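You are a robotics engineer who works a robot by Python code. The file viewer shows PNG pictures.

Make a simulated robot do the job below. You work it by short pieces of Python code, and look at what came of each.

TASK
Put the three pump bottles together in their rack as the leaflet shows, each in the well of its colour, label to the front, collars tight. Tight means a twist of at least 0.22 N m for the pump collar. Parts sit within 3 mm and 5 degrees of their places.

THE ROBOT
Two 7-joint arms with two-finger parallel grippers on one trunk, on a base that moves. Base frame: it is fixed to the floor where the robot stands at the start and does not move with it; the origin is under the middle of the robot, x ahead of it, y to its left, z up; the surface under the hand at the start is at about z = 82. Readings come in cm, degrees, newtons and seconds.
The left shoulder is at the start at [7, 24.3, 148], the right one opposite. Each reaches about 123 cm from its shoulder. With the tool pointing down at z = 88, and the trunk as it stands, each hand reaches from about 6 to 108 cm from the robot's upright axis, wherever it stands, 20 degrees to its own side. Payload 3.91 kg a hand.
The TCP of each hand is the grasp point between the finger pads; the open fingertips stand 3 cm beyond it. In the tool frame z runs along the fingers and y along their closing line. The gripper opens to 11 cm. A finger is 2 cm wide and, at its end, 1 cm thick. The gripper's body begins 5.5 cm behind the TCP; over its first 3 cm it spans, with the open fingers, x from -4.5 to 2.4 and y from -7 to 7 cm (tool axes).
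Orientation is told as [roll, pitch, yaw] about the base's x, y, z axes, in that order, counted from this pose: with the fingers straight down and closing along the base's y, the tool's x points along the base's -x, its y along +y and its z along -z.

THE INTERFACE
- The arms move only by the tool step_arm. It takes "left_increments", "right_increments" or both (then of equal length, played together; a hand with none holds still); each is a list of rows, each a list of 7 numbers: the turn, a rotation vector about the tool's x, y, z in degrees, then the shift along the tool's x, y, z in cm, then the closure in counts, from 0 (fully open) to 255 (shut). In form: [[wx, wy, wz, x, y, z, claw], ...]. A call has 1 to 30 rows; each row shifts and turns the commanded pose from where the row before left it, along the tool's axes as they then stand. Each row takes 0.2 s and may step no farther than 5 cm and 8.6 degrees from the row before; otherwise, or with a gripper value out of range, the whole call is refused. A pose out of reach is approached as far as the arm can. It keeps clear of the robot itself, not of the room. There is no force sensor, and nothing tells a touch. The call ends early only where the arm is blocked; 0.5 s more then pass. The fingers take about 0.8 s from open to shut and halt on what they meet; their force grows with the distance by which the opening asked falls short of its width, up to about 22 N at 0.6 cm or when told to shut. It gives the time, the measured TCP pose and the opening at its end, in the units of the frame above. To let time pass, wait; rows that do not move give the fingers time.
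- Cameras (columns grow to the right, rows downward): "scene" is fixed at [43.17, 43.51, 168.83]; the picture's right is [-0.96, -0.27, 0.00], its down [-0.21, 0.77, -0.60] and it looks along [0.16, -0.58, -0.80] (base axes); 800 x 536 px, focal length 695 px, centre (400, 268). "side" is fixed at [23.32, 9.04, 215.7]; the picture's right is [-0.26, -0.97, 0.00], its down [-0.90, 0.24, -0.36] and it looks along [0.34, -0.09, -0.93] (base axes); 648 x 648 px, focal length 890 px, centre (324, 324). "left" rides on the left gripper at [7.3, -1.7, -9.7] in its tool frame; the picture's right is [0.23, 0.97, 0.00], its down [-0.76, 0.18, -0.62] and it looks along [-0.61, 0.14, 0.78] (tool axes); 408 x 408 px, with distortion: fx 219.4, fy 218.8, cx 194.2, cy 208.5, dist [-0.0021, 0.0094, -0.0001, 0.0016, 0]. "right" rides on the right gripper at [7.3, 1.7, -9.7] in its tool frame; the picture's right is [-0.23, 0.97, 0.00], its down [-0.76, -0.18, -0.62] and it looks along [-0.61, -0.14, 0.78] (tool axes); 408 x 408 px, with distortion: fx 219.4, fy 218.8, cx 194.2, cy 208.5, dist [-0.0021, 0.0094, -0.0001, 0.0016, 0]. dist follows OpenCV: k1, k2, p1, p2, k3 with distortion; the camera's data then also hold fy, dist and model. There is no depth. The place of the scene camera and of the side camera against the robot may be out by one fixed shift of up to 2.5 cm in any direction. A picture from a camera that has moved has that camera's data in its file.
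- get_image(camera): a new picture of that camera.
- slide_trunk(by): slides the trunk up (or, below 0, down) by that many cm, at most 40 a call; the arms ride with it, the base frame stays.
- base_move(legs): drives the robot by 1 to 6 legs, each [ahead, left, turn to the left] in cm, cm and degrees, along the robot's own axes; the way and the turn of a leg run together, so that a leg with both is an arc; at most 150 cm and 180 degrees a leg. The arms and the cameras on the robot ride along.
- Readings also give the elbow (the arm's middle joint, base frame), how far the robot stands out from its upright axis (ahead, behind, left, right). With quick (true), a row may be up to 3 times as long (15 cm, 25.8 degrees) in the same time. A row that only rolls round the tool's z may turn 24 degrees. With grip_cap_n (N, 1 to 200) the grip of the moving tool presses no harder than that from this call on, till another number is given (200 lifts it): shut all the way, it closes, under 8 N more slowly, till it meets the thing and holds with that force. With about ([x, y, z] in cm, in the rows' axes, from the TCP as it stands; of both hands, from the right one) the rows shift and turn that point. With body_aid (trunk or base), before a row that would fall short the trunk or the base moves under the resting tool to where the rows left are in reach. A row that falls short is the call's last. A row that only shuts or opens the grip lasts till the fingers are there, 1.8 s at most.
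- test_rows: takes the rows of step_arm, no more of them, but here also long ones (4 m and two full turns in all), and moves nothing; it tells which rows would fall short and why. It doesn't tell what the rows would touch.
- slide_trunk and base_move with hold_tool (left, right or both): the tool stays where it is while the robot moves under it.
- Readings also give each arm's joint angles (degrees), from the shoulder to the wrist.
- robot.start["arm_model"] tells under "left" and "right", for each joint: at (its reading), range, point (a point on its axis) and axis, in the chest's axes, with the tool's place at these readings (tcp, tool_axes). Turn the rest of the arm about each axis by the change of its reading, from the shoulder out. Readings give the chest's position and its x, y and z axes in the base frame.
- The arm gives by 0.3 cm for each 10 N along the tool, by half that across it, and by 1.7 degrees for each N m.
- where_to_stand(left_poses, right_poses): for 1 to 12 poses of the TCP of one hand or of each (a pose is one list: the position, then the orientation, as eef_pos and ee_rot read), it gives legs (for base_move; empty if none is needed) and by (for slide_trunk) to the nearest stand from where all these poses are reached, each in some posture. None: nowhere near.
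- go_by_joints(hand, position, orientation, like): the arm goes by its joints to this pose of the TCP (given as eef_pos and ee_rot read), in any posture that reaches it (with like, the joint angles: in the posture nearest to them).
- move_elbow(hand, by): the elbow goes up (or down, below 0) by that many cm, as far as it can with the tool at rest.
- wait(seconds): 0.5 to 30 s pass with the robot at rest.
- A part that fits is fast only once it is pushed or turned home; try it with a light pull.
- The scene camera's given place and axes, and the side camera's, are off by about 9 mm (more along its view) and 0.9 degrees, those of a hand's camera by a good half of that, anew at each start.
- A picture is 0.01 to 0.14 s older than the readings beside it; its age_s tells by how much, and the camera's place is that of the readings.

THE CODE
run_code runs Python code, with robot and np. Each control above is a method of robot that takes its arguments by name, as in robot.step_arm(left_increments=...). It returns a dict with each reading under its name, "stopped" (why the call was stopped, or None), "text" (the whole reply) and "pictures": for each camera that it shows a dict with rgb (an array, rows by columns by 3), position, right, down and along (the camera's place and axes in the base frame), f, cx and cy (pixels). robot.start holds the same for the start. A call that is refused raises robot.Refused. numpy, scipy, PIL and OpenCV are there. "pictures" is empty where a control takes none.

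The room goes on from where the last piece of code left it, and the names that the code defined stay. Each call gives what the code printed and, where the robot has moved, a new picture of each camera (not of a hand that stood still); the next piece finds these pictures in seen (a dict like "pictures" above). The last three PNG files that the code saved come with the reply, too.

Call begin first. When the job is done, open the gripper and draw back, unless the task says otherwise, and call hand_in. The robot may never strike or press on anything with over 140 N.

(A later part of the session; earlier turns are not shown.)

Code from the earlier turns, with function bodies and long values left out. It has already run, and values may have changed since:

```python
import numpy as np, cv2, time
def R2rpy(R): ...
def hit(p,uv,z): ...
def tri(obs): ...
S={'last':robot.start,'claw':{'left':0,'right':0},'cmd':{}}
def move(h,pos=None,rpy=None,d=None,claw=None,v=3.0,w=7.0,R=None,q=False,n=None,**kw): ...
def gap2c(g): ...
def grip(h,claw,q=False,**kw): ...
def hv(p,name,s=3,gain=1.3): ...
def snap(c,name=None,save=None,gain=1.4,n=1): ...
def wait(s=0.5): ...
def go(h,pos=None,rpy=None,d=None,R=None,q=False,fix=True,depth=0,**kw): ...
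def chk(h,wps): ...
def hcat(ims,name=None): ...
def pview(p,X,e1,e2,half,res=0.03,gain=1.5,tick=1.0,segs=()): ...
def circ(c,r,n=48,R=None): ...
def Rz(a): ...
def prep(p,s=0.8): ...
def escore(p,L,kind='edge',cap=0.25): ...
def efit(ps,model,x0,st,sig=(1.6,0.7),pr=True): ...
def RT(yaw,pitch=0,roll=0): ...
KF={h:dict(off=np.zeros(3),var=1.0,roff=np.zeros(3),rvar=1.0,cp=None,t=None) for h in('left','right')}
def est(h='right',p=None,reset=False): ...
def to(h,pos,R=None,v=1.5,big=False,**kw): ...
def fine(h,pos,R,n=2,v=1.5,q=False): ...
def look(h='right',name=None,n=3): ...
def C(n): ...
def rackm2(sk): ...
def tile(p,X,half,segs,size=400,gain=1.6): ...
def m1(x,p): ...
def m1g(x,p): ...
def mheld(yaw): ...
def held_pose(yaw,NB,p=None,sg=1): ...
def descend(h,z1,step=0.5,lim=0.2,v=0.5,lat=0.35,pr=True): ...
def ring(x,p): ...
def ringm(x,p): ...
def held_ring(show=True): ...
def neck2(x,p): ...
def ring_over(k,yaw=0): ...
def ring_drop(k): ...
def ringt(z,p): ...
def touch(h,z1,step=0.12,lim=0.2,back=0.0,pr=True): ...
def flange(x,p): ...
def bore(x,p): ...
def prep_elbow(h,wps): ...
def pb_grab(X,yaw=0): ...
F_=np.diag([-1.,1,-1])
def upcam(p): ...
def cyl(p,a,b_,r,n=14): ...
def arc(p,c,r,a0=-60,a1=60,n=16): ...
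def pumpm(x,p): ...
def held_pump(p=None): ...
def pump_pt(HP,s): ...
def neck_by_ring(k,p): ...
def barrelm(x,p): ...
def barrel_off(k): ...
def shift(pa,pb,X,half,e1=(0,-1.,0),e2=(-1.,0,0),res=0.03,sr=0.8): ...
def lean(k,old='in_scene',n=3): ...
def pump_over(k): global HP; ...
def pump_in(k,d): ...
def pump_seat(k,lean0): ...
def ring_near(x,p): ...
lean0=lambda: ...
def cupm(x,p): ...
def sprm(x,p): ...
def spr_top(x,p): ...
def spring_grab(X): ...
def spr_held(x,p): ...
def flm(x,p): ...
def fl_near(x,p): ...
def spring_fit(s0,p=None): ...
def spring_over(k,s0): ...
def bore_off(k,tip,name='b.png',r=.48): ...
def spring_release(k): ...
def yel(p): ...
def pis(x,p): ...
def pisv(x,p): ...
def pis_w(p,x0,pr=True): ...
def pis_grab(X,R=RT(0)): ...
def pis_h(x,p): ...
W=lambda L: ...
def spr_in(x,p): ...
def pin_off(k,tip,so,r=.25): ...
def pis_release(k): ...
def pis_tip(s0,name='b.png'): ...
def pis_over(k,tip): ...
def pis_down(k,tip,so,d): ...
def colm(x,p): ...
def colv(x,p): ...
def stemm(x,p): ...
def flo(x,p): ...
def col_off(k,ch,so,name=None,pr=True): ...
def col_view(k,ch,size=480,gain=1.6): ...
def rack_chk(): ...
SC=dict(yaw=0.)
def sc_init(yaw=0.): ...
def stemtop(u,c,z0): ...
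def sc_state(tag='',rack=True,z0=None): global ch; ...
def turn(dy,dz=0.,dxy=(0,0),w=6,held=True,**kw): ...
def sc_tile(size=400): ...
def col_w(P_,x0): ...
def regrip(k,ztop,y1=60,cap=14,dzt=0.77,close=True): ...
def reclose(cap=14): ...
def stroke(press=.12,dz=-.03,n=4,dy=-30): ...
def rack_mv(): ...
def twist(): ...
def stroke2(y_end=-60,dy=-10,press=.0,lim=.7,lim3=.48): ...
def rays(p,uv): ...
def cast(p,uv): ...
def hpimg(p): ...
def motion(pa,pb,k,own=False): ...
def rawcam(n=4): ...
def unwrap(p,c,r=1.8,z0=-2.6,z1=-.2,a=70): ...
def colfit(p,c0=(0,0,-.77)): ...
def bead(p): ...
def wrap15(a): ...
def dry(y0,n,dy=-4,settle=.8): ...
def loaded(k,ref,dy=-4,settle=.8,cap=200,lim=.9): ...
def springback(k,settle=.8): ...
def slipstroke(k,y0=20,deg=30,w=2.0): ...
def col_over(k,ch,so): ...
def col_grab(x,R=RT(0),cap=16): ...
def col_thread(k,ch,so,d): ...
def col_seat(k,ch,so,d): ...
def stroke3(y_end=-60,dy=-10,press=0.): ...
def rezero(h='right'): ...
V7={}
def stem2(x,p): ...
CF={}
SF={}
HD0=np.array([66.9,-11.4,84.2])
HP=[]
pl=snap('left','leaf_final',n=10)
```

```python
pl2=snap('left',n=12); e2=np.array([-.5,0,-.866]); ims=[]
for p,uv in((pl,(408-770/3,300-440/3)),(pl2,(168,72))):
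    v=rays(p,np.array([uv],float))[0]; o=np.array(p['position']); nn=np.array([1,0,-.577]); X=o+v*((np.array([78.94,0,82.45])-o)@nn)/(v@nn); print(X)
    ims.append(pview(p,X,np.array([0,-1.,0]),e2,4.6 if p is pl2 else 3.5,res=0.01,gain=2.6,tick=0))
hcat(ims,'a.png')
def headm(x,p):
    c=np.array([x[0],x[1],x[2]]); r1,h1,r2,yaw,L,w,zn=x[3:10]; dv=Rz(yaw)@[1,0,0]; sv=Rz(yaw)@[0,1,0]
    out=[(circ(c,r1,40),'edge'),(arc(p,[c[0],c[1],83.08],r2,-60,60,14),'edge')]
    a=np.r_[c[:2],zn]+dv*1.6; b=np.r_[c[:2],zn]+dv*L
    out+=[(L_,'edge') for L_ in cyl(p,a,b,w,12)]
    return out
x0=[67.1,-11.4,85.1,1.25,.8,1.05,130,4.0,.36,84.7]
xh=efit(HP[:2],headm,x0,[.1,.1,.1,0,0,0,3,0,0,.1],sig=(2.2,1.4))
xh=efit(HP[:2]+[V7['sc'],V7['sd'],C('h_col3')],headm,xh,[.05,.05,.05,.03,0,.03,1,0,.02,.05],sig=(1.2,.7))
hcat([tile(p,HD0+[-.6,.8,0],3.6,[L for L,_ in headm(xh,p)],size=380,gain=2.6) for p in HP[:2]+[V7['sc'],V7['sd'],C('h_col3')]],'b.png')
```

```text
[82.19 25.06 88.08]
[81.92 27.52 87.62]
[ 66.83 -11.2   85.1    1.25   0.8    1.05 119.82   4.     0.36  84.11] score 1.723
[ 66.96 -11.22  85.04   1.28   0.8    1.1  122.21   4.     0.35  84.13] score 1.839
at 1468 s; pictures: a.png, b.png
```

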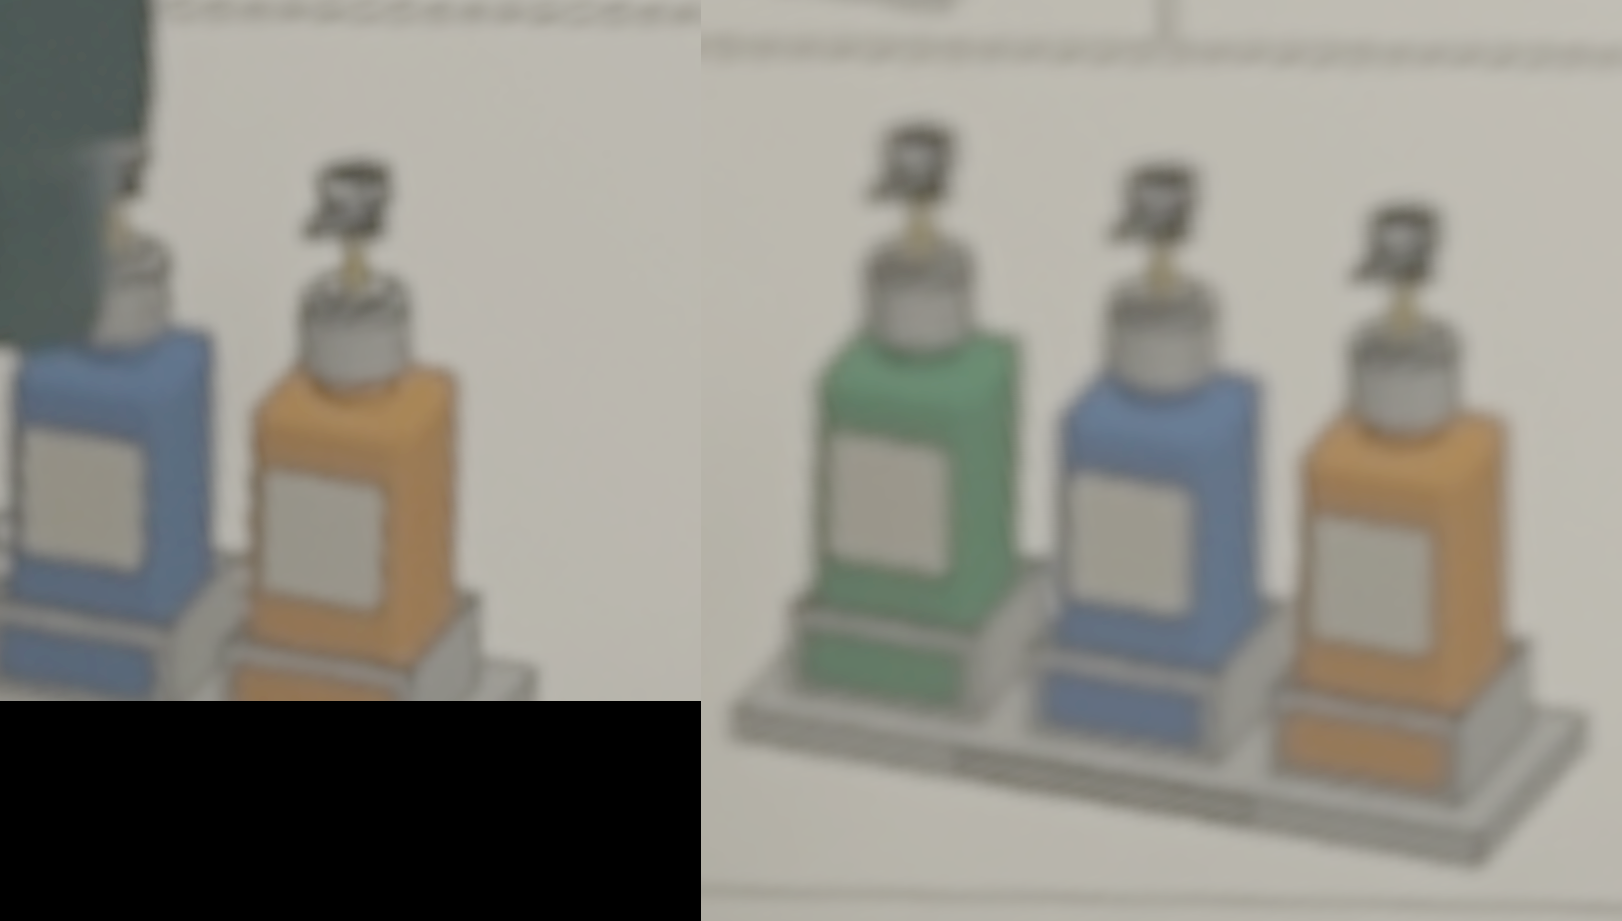

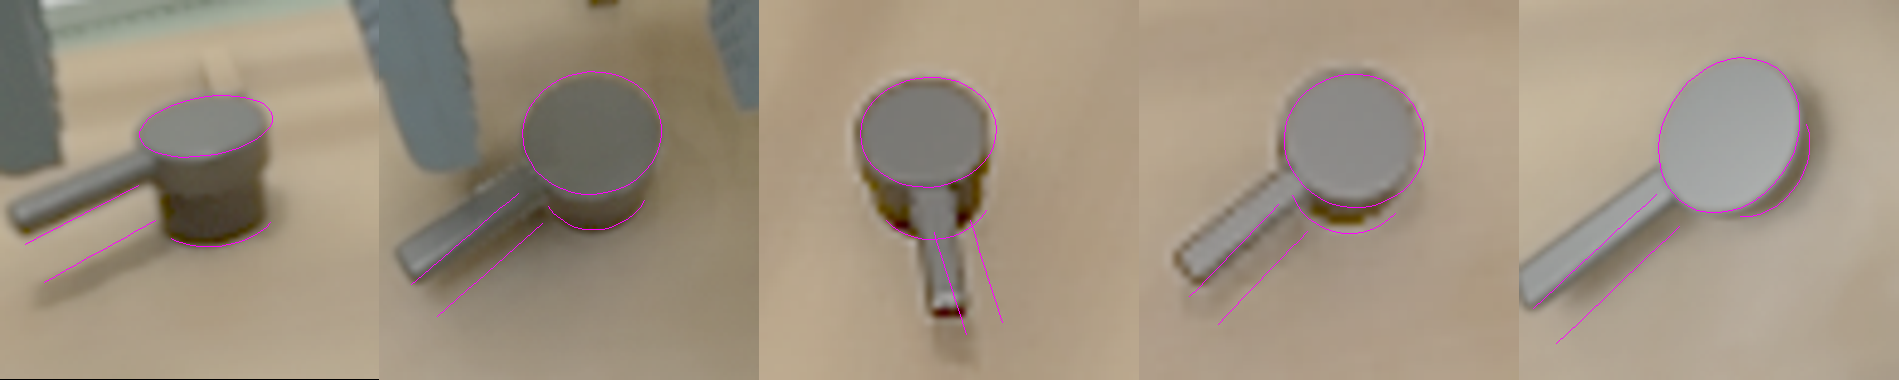

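```python
def noz(x,p,z1,z2,w=.33,L=4.0):
    dv=Rz(x[3])@[1,0,0]; a=np.r_[x[:2],x[2]+z1]+dv*1.7; b=np.r_[x[:2],x[2]+z2]+dv*L
    return cyl(p,a,b,w,14),b
def headf(x,p): 
    Ls,b=noz(x,p,x[4],x[5],x[6]); return [(circ(x[:3],1.27,40),'edge')]+[(L_,'edge') for L_ in Ls]
PH=HP[:2]+[V7['sc'],V7['sd'],C('h_col3'),HP[3]]; Q_=[]
for p in PH:
    if p is HP[3]: continue
    f=efit([p],lambda x,p:[(circ(x[:3],1.27,40),'edge')],xh[:3],[.05,.05,0],pr=False); q=dict(p); q['position']=np.array(p['position'])-(f-xh[:3]); Q_.append(q); print(f-xh[:3])
best=None
for y0 in(116,120):
  for z2 in(-.3,-.6):
    x=efit(Q_,headf,[*xh[:3],y0,-.3,z2,.33],[0,0,0,1,.04,.04,.02],sig=(1.0,.7))
    sc=sum(escore(prep(dict(q),.7),L,k_) for q in Q_ for L,k_ in headf(x,q))
    if best is None or sc>best[0]: best=(sc,x)
xf=best[1]
hcat([tile(p,HD0+[-.6,.8,0],3.6,[L for L,_ in headf(xf,p)],size=380,gain=2.6) for p in Q_],'b.png')
ps=V7['sc']; pd=C('sd_p')
HD=[xf[:4]]
for a,b,y0 in[((390,188),(517,301),45),((446,197),(541,355),66)]:
    X,e=tri([(ps,np.array(a)),(pd,np.array(b))]); x=efit([ps,pd],headf,[X[0],X[1],85.05,y0,*xf[4:]],[.1,.1,0,3,0,0,0],sig=(1.6,.7)); HD.append(x[:4])
hcat([tile(p,h[:3],4.5,[L for L,_ in headf(np.r_[h,xf[4:]],p)],size=380,gain=2.6) for h in HD[1:] for p in(ps,pd)],'a.png')
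for h in HD:
    for off in(0,30):
        yw=h[3]-180+off; chk('right',[([h[0],h[1],89.5],[0,0,yw]),([h[0],h[1],86.5],[0,0,yw])])
```

```text
[0.03 0.1  0.  ]
[-0.11  0.04  0.  ]
[ 0.12 -0.    0.  ]
[0.17 0.07 0.  ]
[ 0.02 -0.    0.  ]
[ 66.96 -11.22  85.04 112.71  -0.31  -0.4    0.31] score 1.64
[ 66.96 -11.22  85.04 112.71  -0.31  -0.4    0.31] score 1.64
[ 66.96 -11.22  85.04 112.71  -0.31  -0.4    0.31] score 1.64
[ 66.96 -11.22  85.04 120.59  -0.3   -0.05   0.  ] score 1.663
[ 68.51 -32.33  85.05  33.99  -0.3   -0.05   0.  ] score 1.626
[ 59.11 -32.86  85.05  58.39  -0.3   -0.05   0.  ] score 1.165
[np.float64(66.96383506426544), np.float64(-11.224497433138819), 89.5] [0, 0, np.float64(-59.414645673751835)] j [  14.   15.  -17.   98.   19. -106.   79.] elb [ 19. -27.  98.] bad 0.0
[np.float64(66.96383506426544), np.float64(-11.224497433138819), 86.5] [0, 0, np.float64(-59.414645673751835)] j [  14.   15.  -18.   96.   18. -103.   79.] elb [ 19. -27.  98.] bad 0.0
[np.float64(66.96383506426544), np.float64(-11.224497433138819), 89.5] [0, 0, np.float64(-29.414645673751835)] j [  17.   21.  -24.   98.   26. -104.   56.] elb [ 21. -32. 100.] bad 0.0
[np.float64(66.96383506426544), np.float64(-11.224497433138819), 86.5] [0, 0, np.float64(-29.414645673751835)] j [  16.   21.  -25.   96.   25. -101.   55.] elb [ 20. -31. 100.] bad 0.0
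[np.float64(68.51028118867839), np.float64(-32.33094654180837), 89.5] [0, 0, np.float64(-146.01171804446028)] j [  40.   56.  -63.   92.   62.  -75. -180.] elb [ 26. -56. 123.] bad 40.8
[np.float64(68.51028118867839), np.float64(-32.33094654180837), 86.5] [0, 0, np.float64(-146.01171804446028)] j [  39.   54.  -64.   90.   61.  -73. -181.] elb [ 26. -56. 122.] bad 40.7
[np.float64(68.51028118867839), np.float64(-32.33094654180837), 89.5] [0, 0, np.float64(-116.01171804446028)] j [  13.   16.    4.   92.   14. -106.  112.] elb [ 19. -28.  98.] bad 0.0
[np.float64(68.51028118867839), np.float64(-32.33094654180837), 86.5] [0, 0, np.float64(-116.01171804446028)] j [  13.   15.    4.   90.   14. -103.  112.] elb [ 18. -28.  98.] bad 0.0
[np.float64(59.11054435898997), np.float64(-32.86077269588), 89.5] [0, 0, np.float64(-121.61316346365457)] j [   3.   15.    9.  104.   14. -109.  116.] elb [ 10. -28.  96.] bad 0.8
[np.float64(59.11054435898997), np.float64(-32.86077269588), 86.5] [0, 0, np.float64(-121.61316346365457)] j [   3.   14.    9.  101.   14. -105.  116.] elb [  9. -27.  96.] bad 0.0
[np.float64(59.11054435898997), np.float64(-32.86077269588), 89.5] [0, 0, np.float64(-91.61316346365457)] j [   3.   23.    2.  104.   23. -106.   95.] elb [  9. -35.  98.] bad 0.0
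[np.float64(59.11054435898997), np.float64(-32.86077269588), 86.5] [0, 0, np.float64(-91.61316346365457)] j [   2.   22.    2.  101.   22. -103.   95.] elb [  8. -34.  98.] bad 0.0
at 1468 s; pictures: b.png, a.png
```

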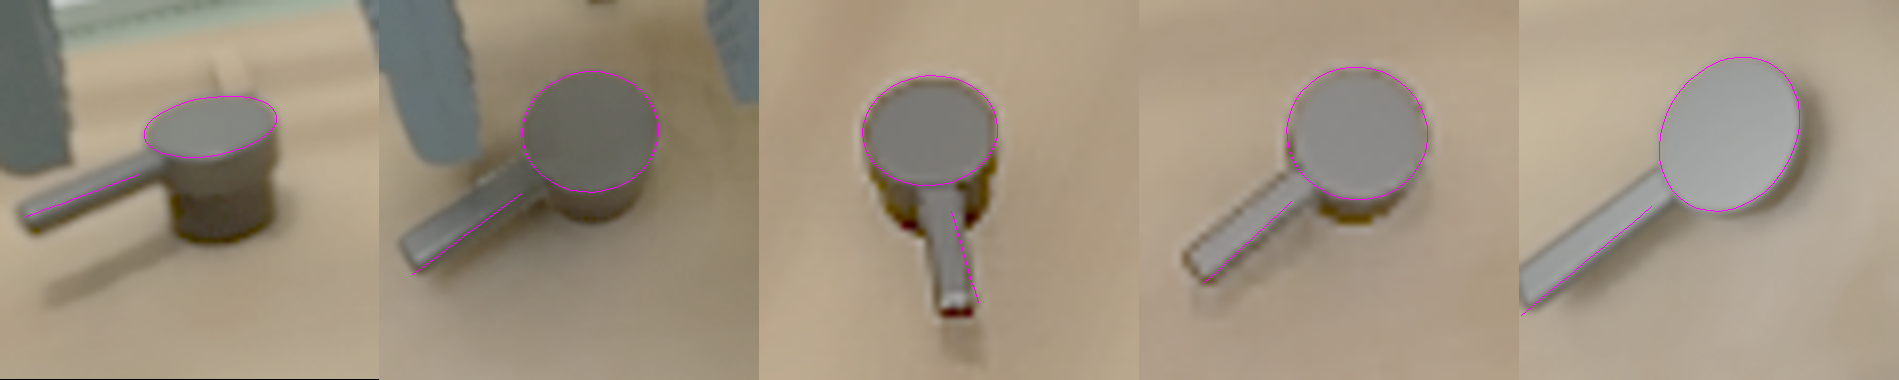

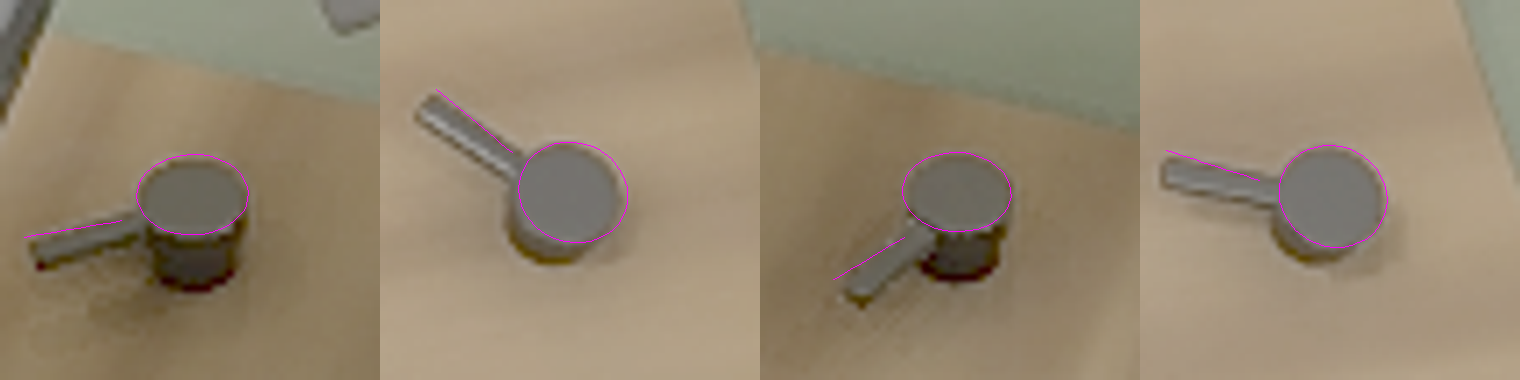

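```python
NZ=[-.31,-.40,.31]
def headv(x,p): return headf([*x[:4],*NZ],p)
HD=[np.array([66.96,-11.22,85.05,112.7])]+[efit([ps,pd],headv,[h[0],h[1],85.05,y0],[.05,.05,0,1.5],sig=(1.0,.7)) for h,y0 in zip(HD[1:],(39,63))]
h=HD[0]; yw=h[3]-180; grip('right',gap2c(3.8),q=True)
go('right',[h[0],h[1],90],[0,0,yw],v=2.5); est(); rezero(); fine('right',[h[0],h[1],89],RT(yw))
p=look(n=6); x=efit([p],headv,h,[.06,.06,0,1.5])
hcat([tile(p,x[:3]-[0,0,.5],4.2,[L for L,_ in headv(x,p)],size=700,gain=2.6)],'a.png')
```

```text
[ 68.47 -32.25  85.05  37.42] score 1.54
[ 59.04 -32.86  85.05  61.64] score 1.217
t=1472.5 right pos [ 66.83 -11.37  89.86] rot [ -0.4   0.1 -67.2] gap 3.76 | err [-0.13 -0.15 -0.14] [-0.1  0.4  0.1] | j [14, 14, -16, 98, 17, -108, 85] elb [20, -25, 98]
fine tool [ 66.91 -11.19  89.04] [ -0.02   0.12 -67.59] err [-0.05  0.03  0.04] [ 0.1   0.06 -0.29] off [-0.04  0.05  0.08] j [14, 13, -16, 97, 17, -106, 85] elb [ 19. -25.  98.]
[ 66.85 -11.23  85.05 114.8 ] score 0.895
at 1474 s; pictures: scene, right, side, a.png
```

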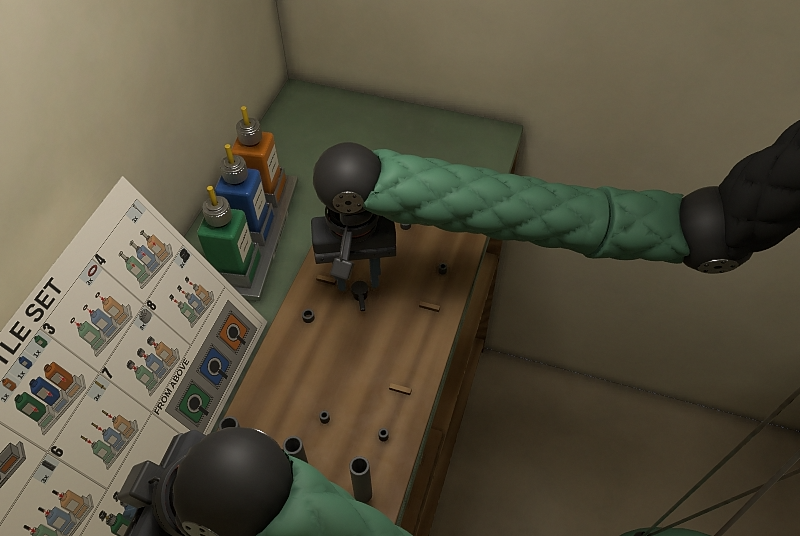

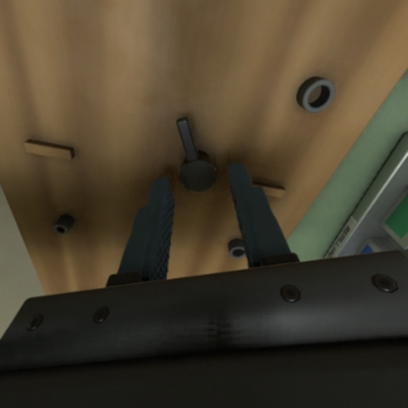

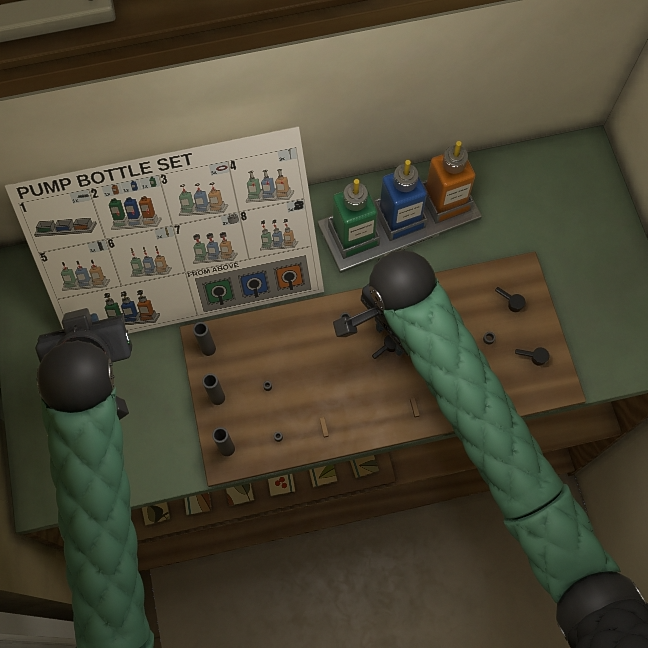

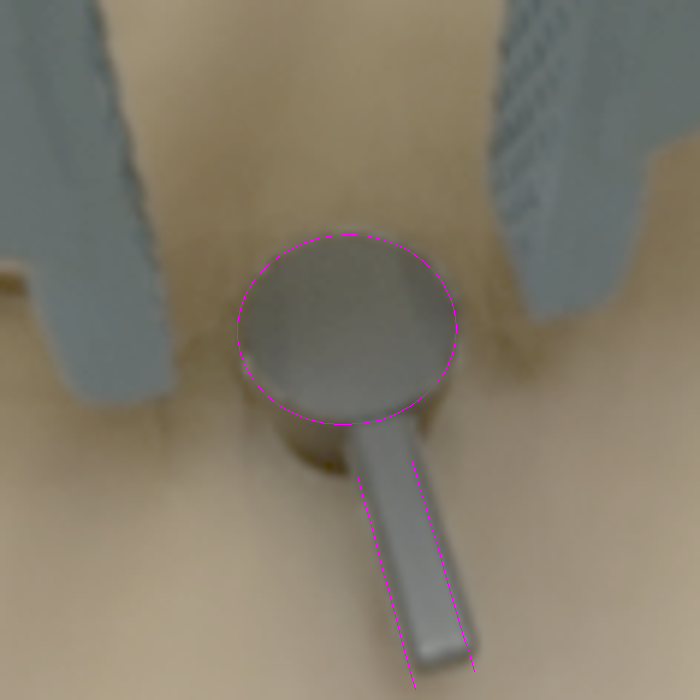

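```python
def gry(p):
    f=p['rgb'].astype(float)+3; y=np.clip((f[...,0]-f[...,2])/(f[...,0]+f[...,2])/0.3,-.2,1.2)
    q=dict(p); q['rgb']=np.repeat(np.clip(50*np.exp(y*1.3)-20,0,255)[...,None],3,2).astype(np.uint8); return q
def heads(x,p):
    Ls,b=noz(x,p,-.31,-.40,x[4],3.7); c=np.array(x[:3])
    return [(arc(p,c,x[5],95,265,30),'edge')]+[(L_,'edge') for L_ in Ls]+[(L_,'edge') for L_ in cyl(p,c-[0,0,.1],c-[0,0,.7],x[5],5)]
def head_fit(p,h,pr=True,free=False):
    x=efit([gry(p),p],heads,[*h[:4],.34,1.29],[.05,.05,0,1.2,.02*free,.02*free],sig=(1.4,.8),pr=pr); return x
x=head_fit(p,h,free=True); x1=head_fit(p,h)
hcat([tile(f(p),x[:3]-[0,0,.5],4.2,[L for L,_ in heads(x1,p)],size=700,gain=g) for f,g in((gry,1),(lambda p:p,2.6))],'a.png')
```

```text
[ 66.84 -11.26  85.05 115.75   0.37   1.26] score 2.632
[ 66.83 -11.25  85.05 115.85   0.34   1.29] score 2.537
at 1474 s; pictures: a.png
```

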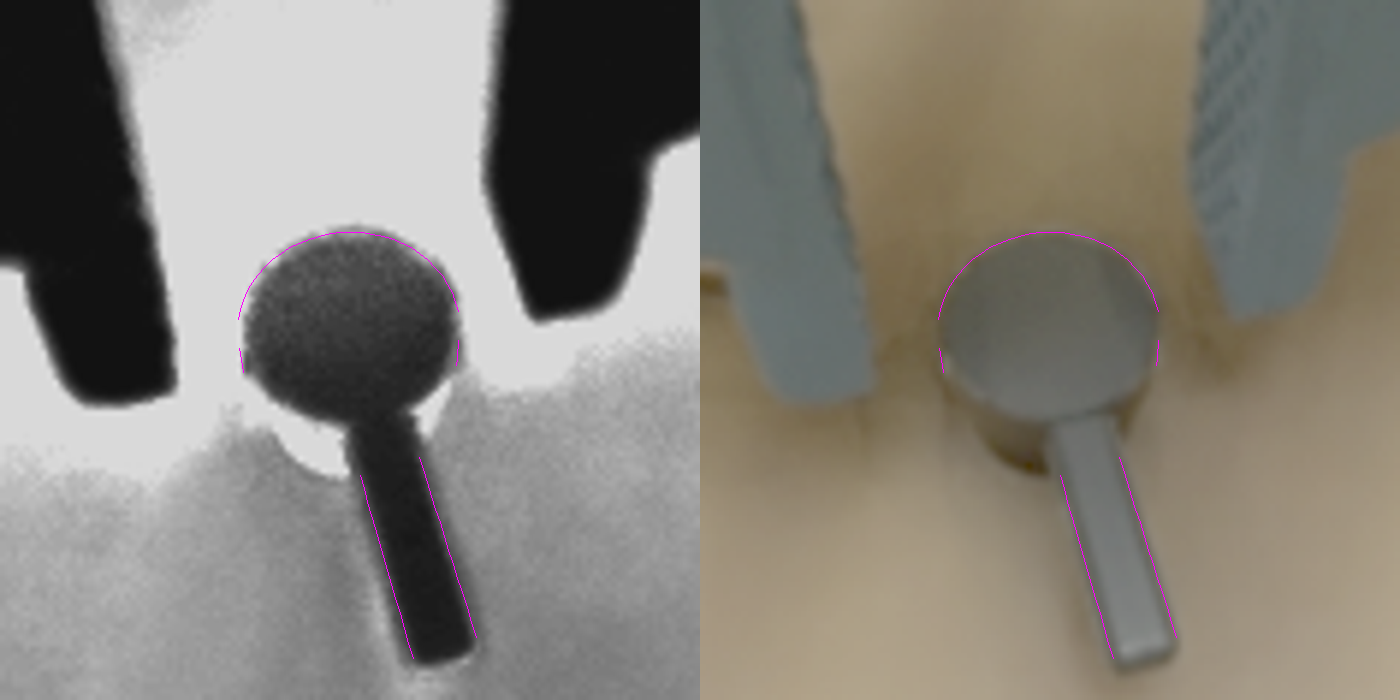

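```python
def heads(x,p):
    Ls,b=noz(x,p,-.31,-.40,x[4],3.7); c=np.array(x[:3]); th=np.radians(x[3]+np.linspace(28,332,44)); ring=c+x[5]*np.c_[np.cos(th),np.sin(th),0*th]
    return [(ring[:22],'edge'),(ring[22:],'edge')]+[(L_,'edge') for L_ in Ls]
def head_fit(p,h,pr=True,free=False):
    return efit([gry(p),p],heads,[*h[:4],.36,1.26],[.05,.05,0,1.2,.02*free,.02*free],sig=(1.4,.8),pr=pr)
def head_grab(x,off=0,cap=20):
    R=RT(x[3]-180+off); ZG=86.5
    fine('right',[x[0],x[1],87.3],R,q=True); p=look(n=5); x2=head_fit(p,x)
    fine('right',[*((x+2*x2)/3)[:2],ZG],R); p=look(n=5); x3=head_fit(p,x2); t,Rt=p['tool']
    if np.abs(x3[:2]-t[:2]).max()>0.07: fine('right',[*((x2+2*x3)/3)[:2],ZG],R); p=look(n=5); x3=head_fit(p,x2); t,Rt=p['tool']
    s=np.r_[F_@Rt.T@(x3[:3]-t),x3[3]-R2rpy(Rt)[2]]; s[3]%=360; print('head in tool frame before',s)
    grip('right',255,grip_cap_n=cap)
    for i in range(3): wait(.6); print('gap',S['last']['right_finger_gap'],end=' ')
    u0=upcam(snap('right',n=6)); c0=head_fit(u0,s)
    move('right',d=[0,0,.6],v=.2,q=True); move('right',d=[0,0,2.6],v=1,q=True); est(); print('gap',S['last']['right_finger_gap'])
    u=upcam(snap('right',n=8)); c=head_fit(u,c0); SC['hu']=u
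    hcat([tile(q,[-.8,0,-1.6],3.6,[L for L,_ in heads(cc,q)],size=560,gain=g) for q,cc,g in((u0,c0,2.4),(u,c,2.4),(gry(u),c,1))],'a.png')
    assert np.abs(c-c0)[:2].max()<.07,'slipped'
    return c
x=head_fit(p,x1,free=True); x=head_fit(p,x); hh=head_grab(x)
```

```text
[ 66.8  -11.25  85.05 115.16   0.37   1.25] score 2.174
[ 66.8  -11.25  85.05 115.17   0.36   1.26] score 2.168
[ 66.77 -11.16  85.05 114.67   0.36   1.26] score 2.091
fine tool [ 66.81 -11.24  86.49] [  0.13  -0.15 -64.83] err [ 0.03 -0.05 -0.01] [-0.08 -0.18 -0.  ] off [ 0.04 -0.03  0.12] j [13, 14, -16, 95, 17, -103, 83] elb [ 19. -25.  98.]
[ 66.83 -11.33  85.05 114.87   0.36   1.26] score 2.048
fine tool [ 66.81 -11.25  86.48] [ -0.19  -0.05 -64.78] err [-0.    0.02 -0.02] [-0.13  0.15  0.05] off [ 0.08 -0.02  0.1 ] j [13, 14, -16, 95, 17, -104, 83] elb [ 19. -25.  98.]
[ 66.89 -11.17  85.05 114.8    0.36   1.26] score 2.036
head in tool frame before [ -0.04   0.12  -1.43 179.58]
t=1477.6 right pos [ 66.74 -11.19  86.34] rot [ -0.4  -0.1 -64.8] gap 2.47 | err [ 0.01  0.04 -0.05] [-0.4  0.5 -0.1] | j [13, 14, -16, 95, 17, -104, 83] elb [19, -25, 98]
gap 2.47 gap 2.47 gap 2.47 [  0.02  -0.01  -1.43 178.76   0.36   1.26] score 2.043
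gap 2.47
[ -0.01   0.01  -1.43 178.97   0.36   1.26] score 2.18
at 1481 s; pictures: scene, right, side, a.png
```

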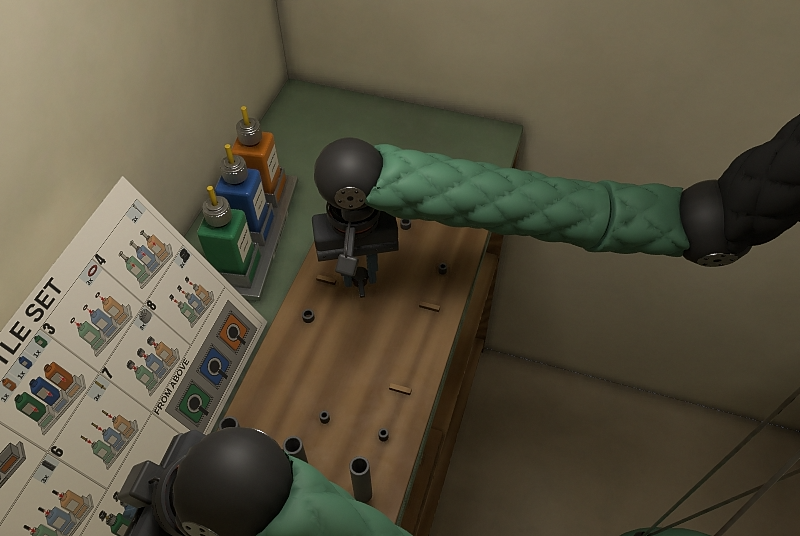

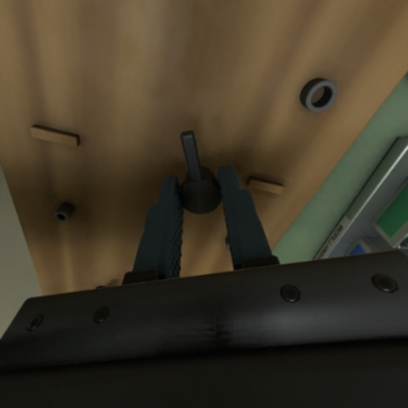

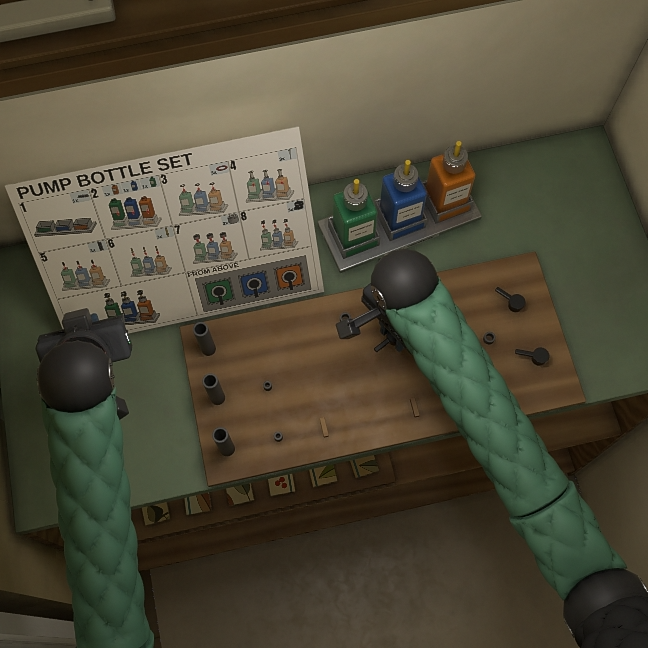

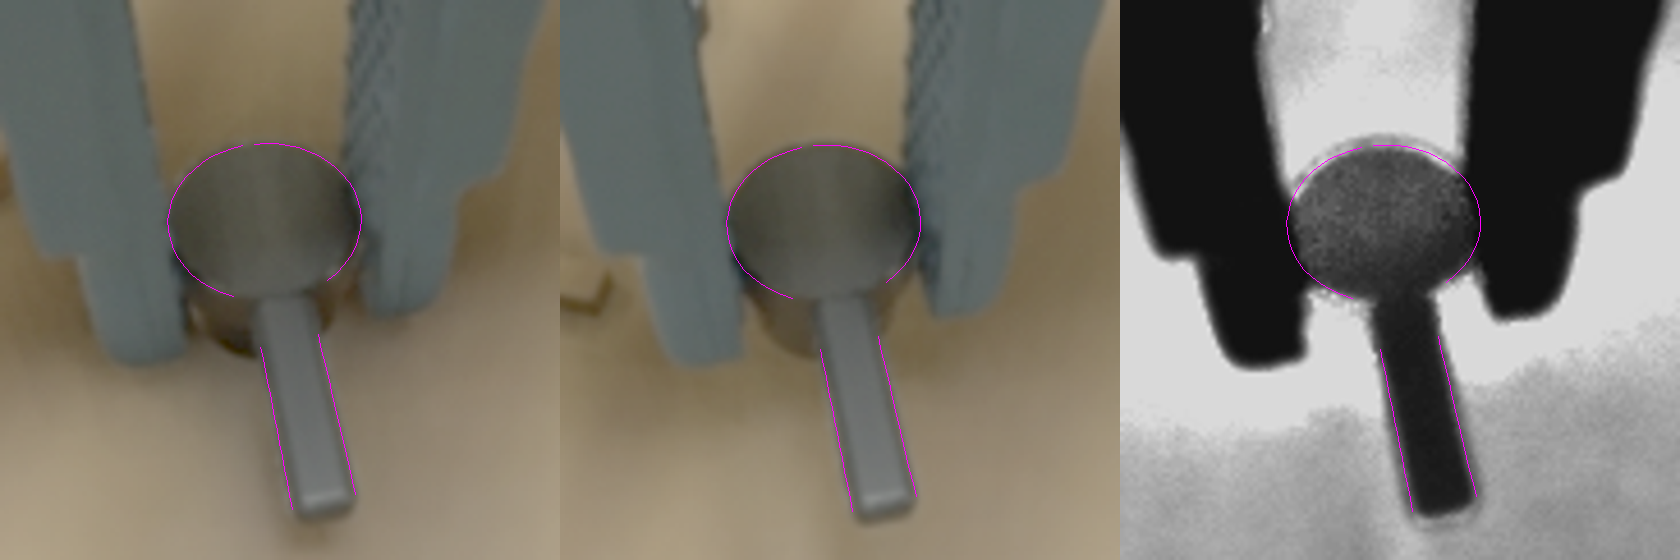

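```python
NDIR=186.9
def head_off(k,hh,pr=True):
    p=look(n=6); t,Rt=p['tool']; u=upcam(p); c=efit([u],heads,hh,[.03,.03,0,.8,0,0],sig=(1.,.7),pr=False); cw=t+Rt@F_@hh[:3]
    zb=cw[2]-2.0; ang=110 if zb>102.5 else 95
    m=lambda x,p:[(arc(p,np.array(x[:3])-[0,0,.3],1.78,-ang,ang,36),'edge'),(arc(p,x[:3],1.13,-ang+15,ang-15,24),'edge')]
    c0=np.r_[CF[k][:2],98.32]; f=efit([p],m,c0,[.05,.05,0],sig=(1.4,.7),pr=False); so=SF[k][:2]-CF[k][:2]; d=f[:2]+so-cw[:2]
    if pr: print('head in hand',c[:4],'bottom z',round(zb,2),'collar-CF',(f-c0)[:2],'stem-socket',d,'nozzle',round((R2rpy(Rt)[2]+hh[3]),1))
    q=C(snap('scene',n=6)); X=np.r_[c0[:2],(cw[2]+98)/2]
    return d,hcat([tile(p,X,4.2,[L for L,_ in m(f,p)]+[circ(cw,1.26),circ(np.r_[f[:2]+so,101.37],.39)],size=480,gain=2),tile(q,X,4.2,[],size=480,gain=2)])
def head_over(k,hh):
    yw=NDIR-hh[3]; Rk=RT(yw); s=SF[k]; o=Rz(yw)@np.r_[hh[:2],0]
    go('right',[76,s[1],102],R=Rk,v=2.5,q=True)
    go('right',[s[0]-7,s[1],108],R=Rk,v=2.5,q=True); est(); rezero()
    to('right',np.r_[s[:2],108]-o,Rk,v=2,big=True); fine('right',np.r_[s[:2],107.8]-o,Rk)
    d,i1=head_off(k,hh)
    move('right',d=[.7*d[0],.7*d[1],-2.2],v=.8,q=True); est()
    d,i2=head_off(k,hh); hcat([i1,i2],'b.png'); return d
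k='green'; hh[:2]=[0.0,0.0]; hh[3]=178.9
move('right',d=[0,0,3],q=True); d=head_over(k,hh)
```

```text
fine tool [ 87.1  -10.51 107.82] [-0.12  0.12  7.87] err [-0.01  0.07  0.02] [-0.13  0.1  -0.13] off [-0.    0.06  0.1 ] j [51, 26, -45, 79, 49, -103, 25] elb [ 43. -35. 119.]
head in hand [  0.03  -0.01  -1.43 178.57] bottom z 104.39 collar-CF [-0.29 -0.04] stem-socket [-0.28 -0.11] nozzle 186.8
head in hand [  0.03  -0.01  -1.43 178.65] bottom z 102.2 collar-CF [-0.07 -0.01] stem-socket [0.03 0.02] nozzle 186.7
at 1492 s; pictures: scene, right, side, b.png
```

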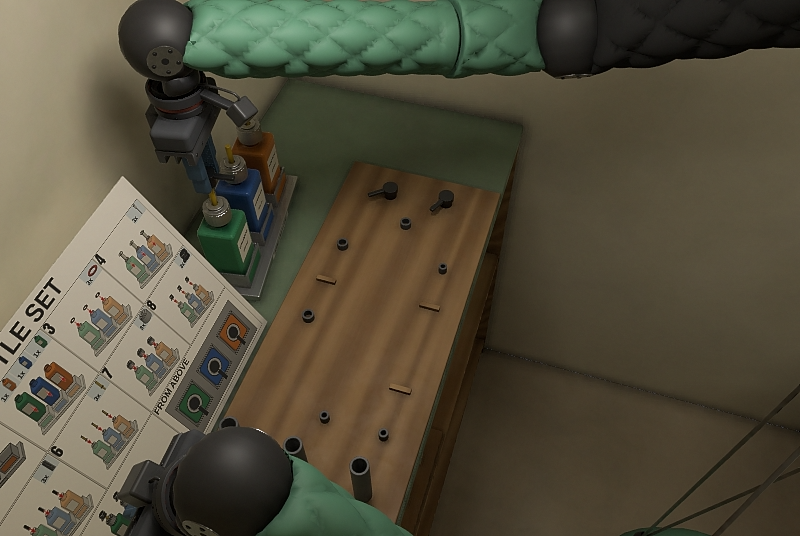

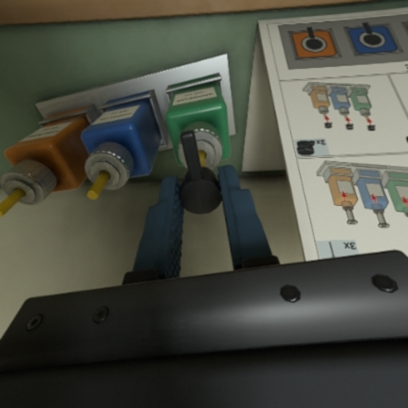

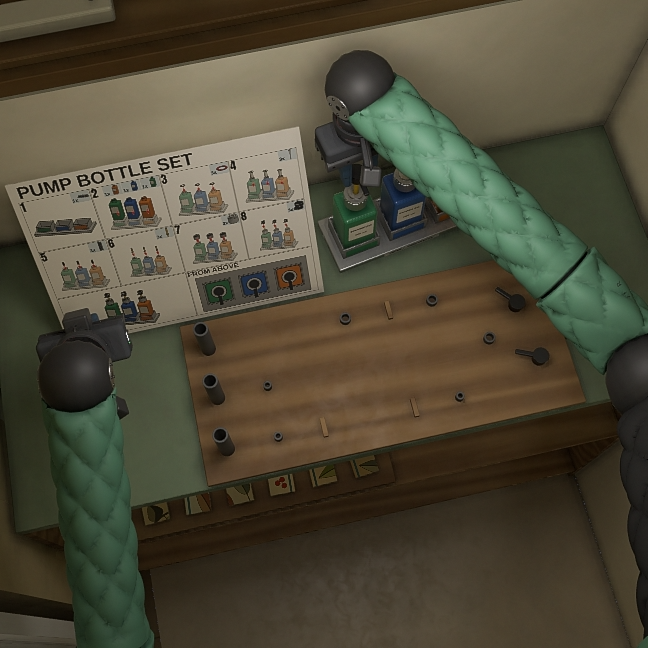

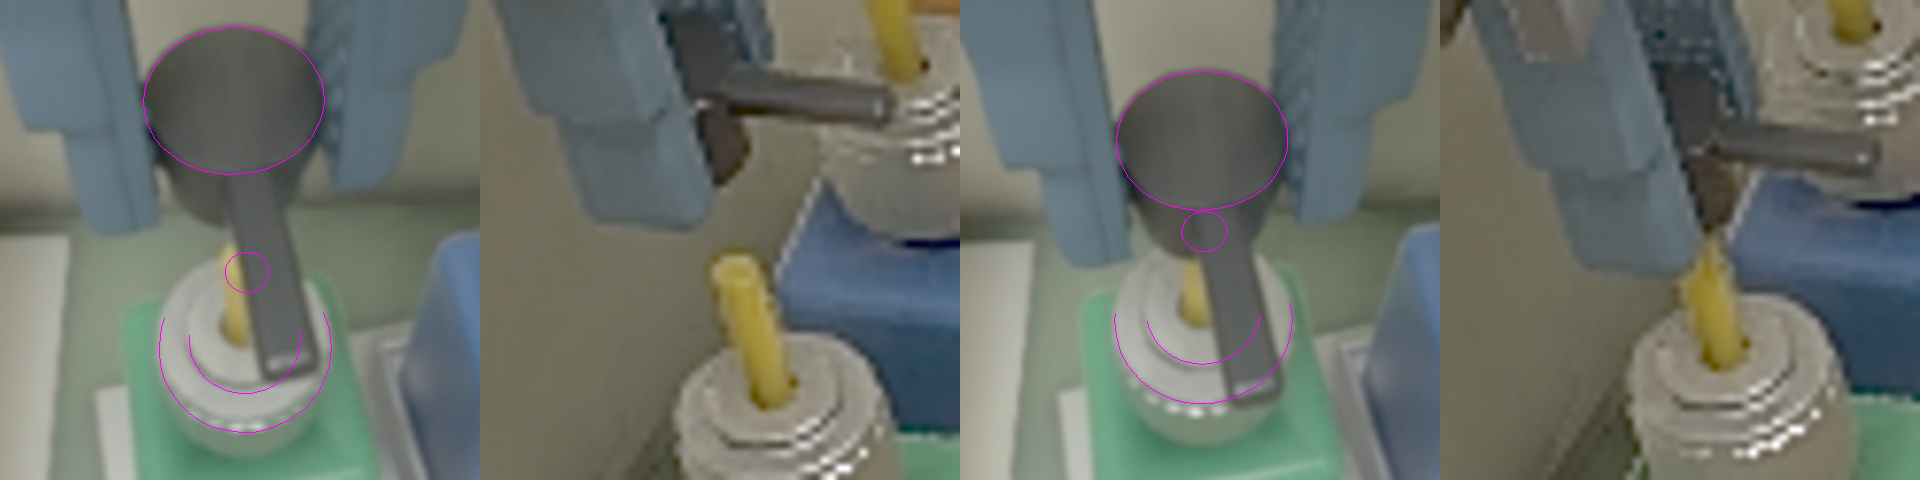

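```python
def head_down(k,hh,d):
    move('right',d=[.6*d[0],.6*d[1],-.4],v=.4,q=True); est(); d,i1=head_off(k,hh)
    move('right',d=[.6*d[0],.6*d[1],-.25],v=.4,q=True); est(); d,i1=head_off(k,hh)
    move('right',d=[.5*d[0],.5*d[1],-.1],v=.4,q=True); est(); return i1
def head_state(k,hh,tag=''):
    p=rawcam(4); t,Rt=p['tool']; u=upcam(p); c=efit([u],heads,hh,[0,.03,.04,.8,0,0],sig=(1.2,.7),pr=False); dv=t-S['cmd']['right'][0]-KF['right']['off']
    print(tag,f'z {t[2]:.2f} dev',dv,'head in hand',c[1:4],f"bottom {t[2]+c[2]-2:.2f} gap {S['last']['right_finger_gap']}"); return p,c,dv
i1=head_down(k,hh,d)
for i in range(8):
    move('right',d=[0,0,-.15],v=.5,q=True); p,c,dv=head_state(k,hh)
    if dv[2]>.25: break
d,i2=head_off(k,hh) if False else (None,None)
q=C(snap('scene',n=6)); X=np.r_[CF[k][:2],100.5]
hcat([i1,tile(p,X,4.2,[],size=480,gain=2),tile(q,X,4.2,[],size=480,gain=2)],'a.png')
```

```text
head in hand [  0.03  -0.01  -1.43 178.63] bottom z 101.78 collar-CF [-0.  0.] stem-socket [ 0.09 -0.04] nozzle 186.7
head in hand [  0.03  -0.02  -1.43 178.58] bottom z 101.54 collar-CF [-0.01  0.02] stem-socket [-0.    0.06] nozzle 186.7
 z 104.79 dev [-0.06 -0.03  0.04] head in hand [ -0.01  -1.38 178.56] bottom 101.41 gap 2.47
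 z 104.70 dev [ 0.01 -0.04  0.09] head in hand [ -0.01  -1.38 178.52] bottom 101.31 gap 2.47
 z 104.54 dev [ 0.   -0.06  0.09] head in hand [ -0.01  -1.38 178.51] bottom 101.16 gap 2.47
 z 104.35 dev [ 0.06 -0.1   0.05] head in hand [ -0.01  -1.38 178.51] bottom 100.97 gap 2.47
 z 104.27 dev [0.04 0.1  0.12] head in hand [ -0.01  -1.38 178.55] bottom 100.89 gap 2.47
 z 104.25 dev [0.06 0.1  0.24] head in hand [ -0.01  -1.38 178.58] bottom 100.87 gap 2.47
 z 104.21 dev [ 0.1  -0.1   0.36] head in hand [ -0.01  -1.38 178.58] bottom 100.83 gap 2.47
at 1497 s; pictures: scene, right, side, a.png
```

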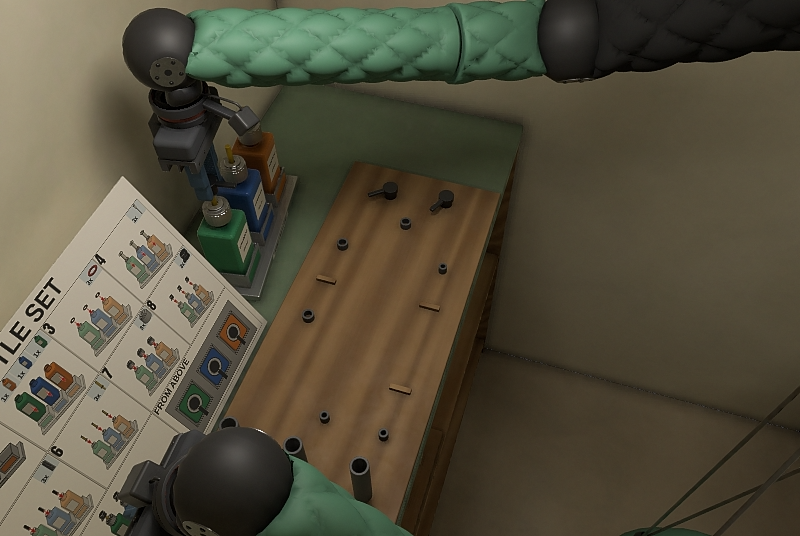

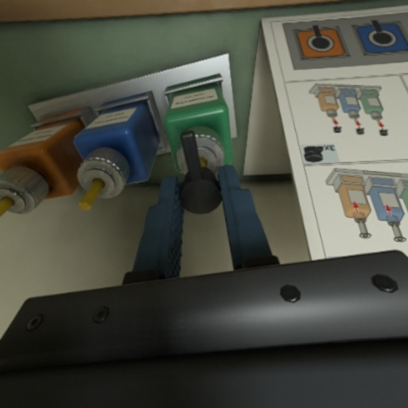

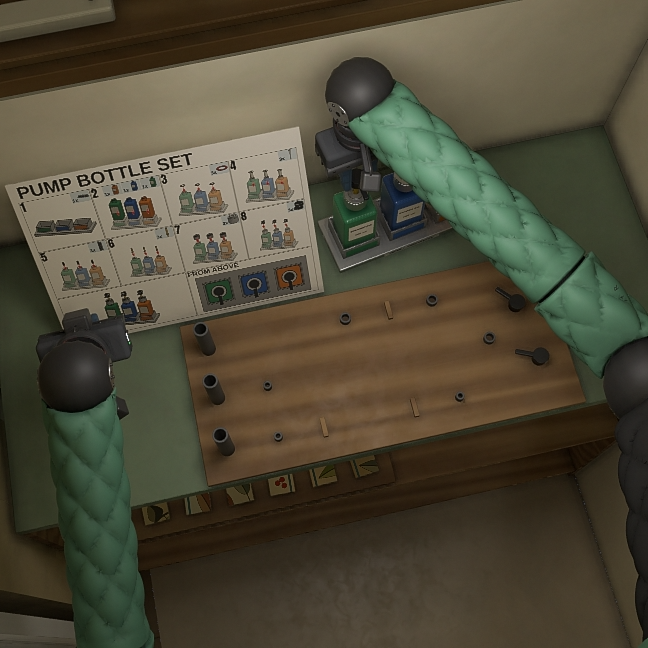

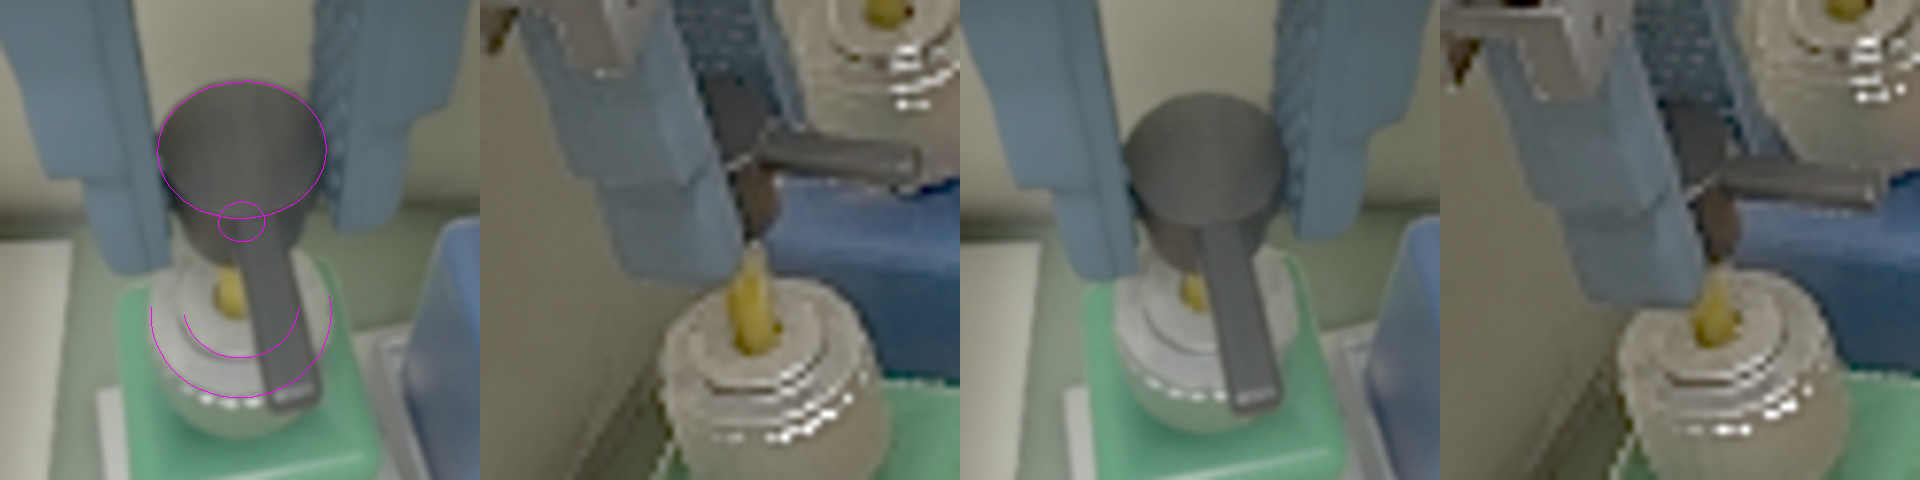

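```python
ims=[]
for i in range(5):
    move('right',d=[0,0,-.12],v=.5,q=True); p,c,dv=head_state(k,hh)
    if dv[2]>.7 or c[2]>hh[2]+.2: break
q=C(snap('scene',n=6))
hcat([tile(p,X,4.2,[],size=560,gain=2),tile(q,X,4.2,[],size=560,gain=2)],'a.png')
```

```text
z 104.13 dev [0.09 0.04 0.4 ] head in hand [ -0.01  -1.38 178.56] bottom 100.75 gap 2.47
 z 103.95 dev [0.   0.02 0.34] head in hand [ -0.01  -1.38 178.54] bottom 100.57 gap 2.47
 z 103.87 dev [0.05 0.02 0.38] head in hand [ -0.01  -1.38 178.58] bottom 100.49 gap 2.47
 z 103.75 dev [-0.01 -0.08  0.38] head in hand [ -0.01  -1.38 178.56] bottom 100.37 gap 2.47
 z 103.73 dev [ 0.03 -0.08  0.48] head in hand [ -0.01  -1.38 178.56] bottom 100.35 gap 2.47
at 1499 s; pictures: scene, right, side, a.png
```

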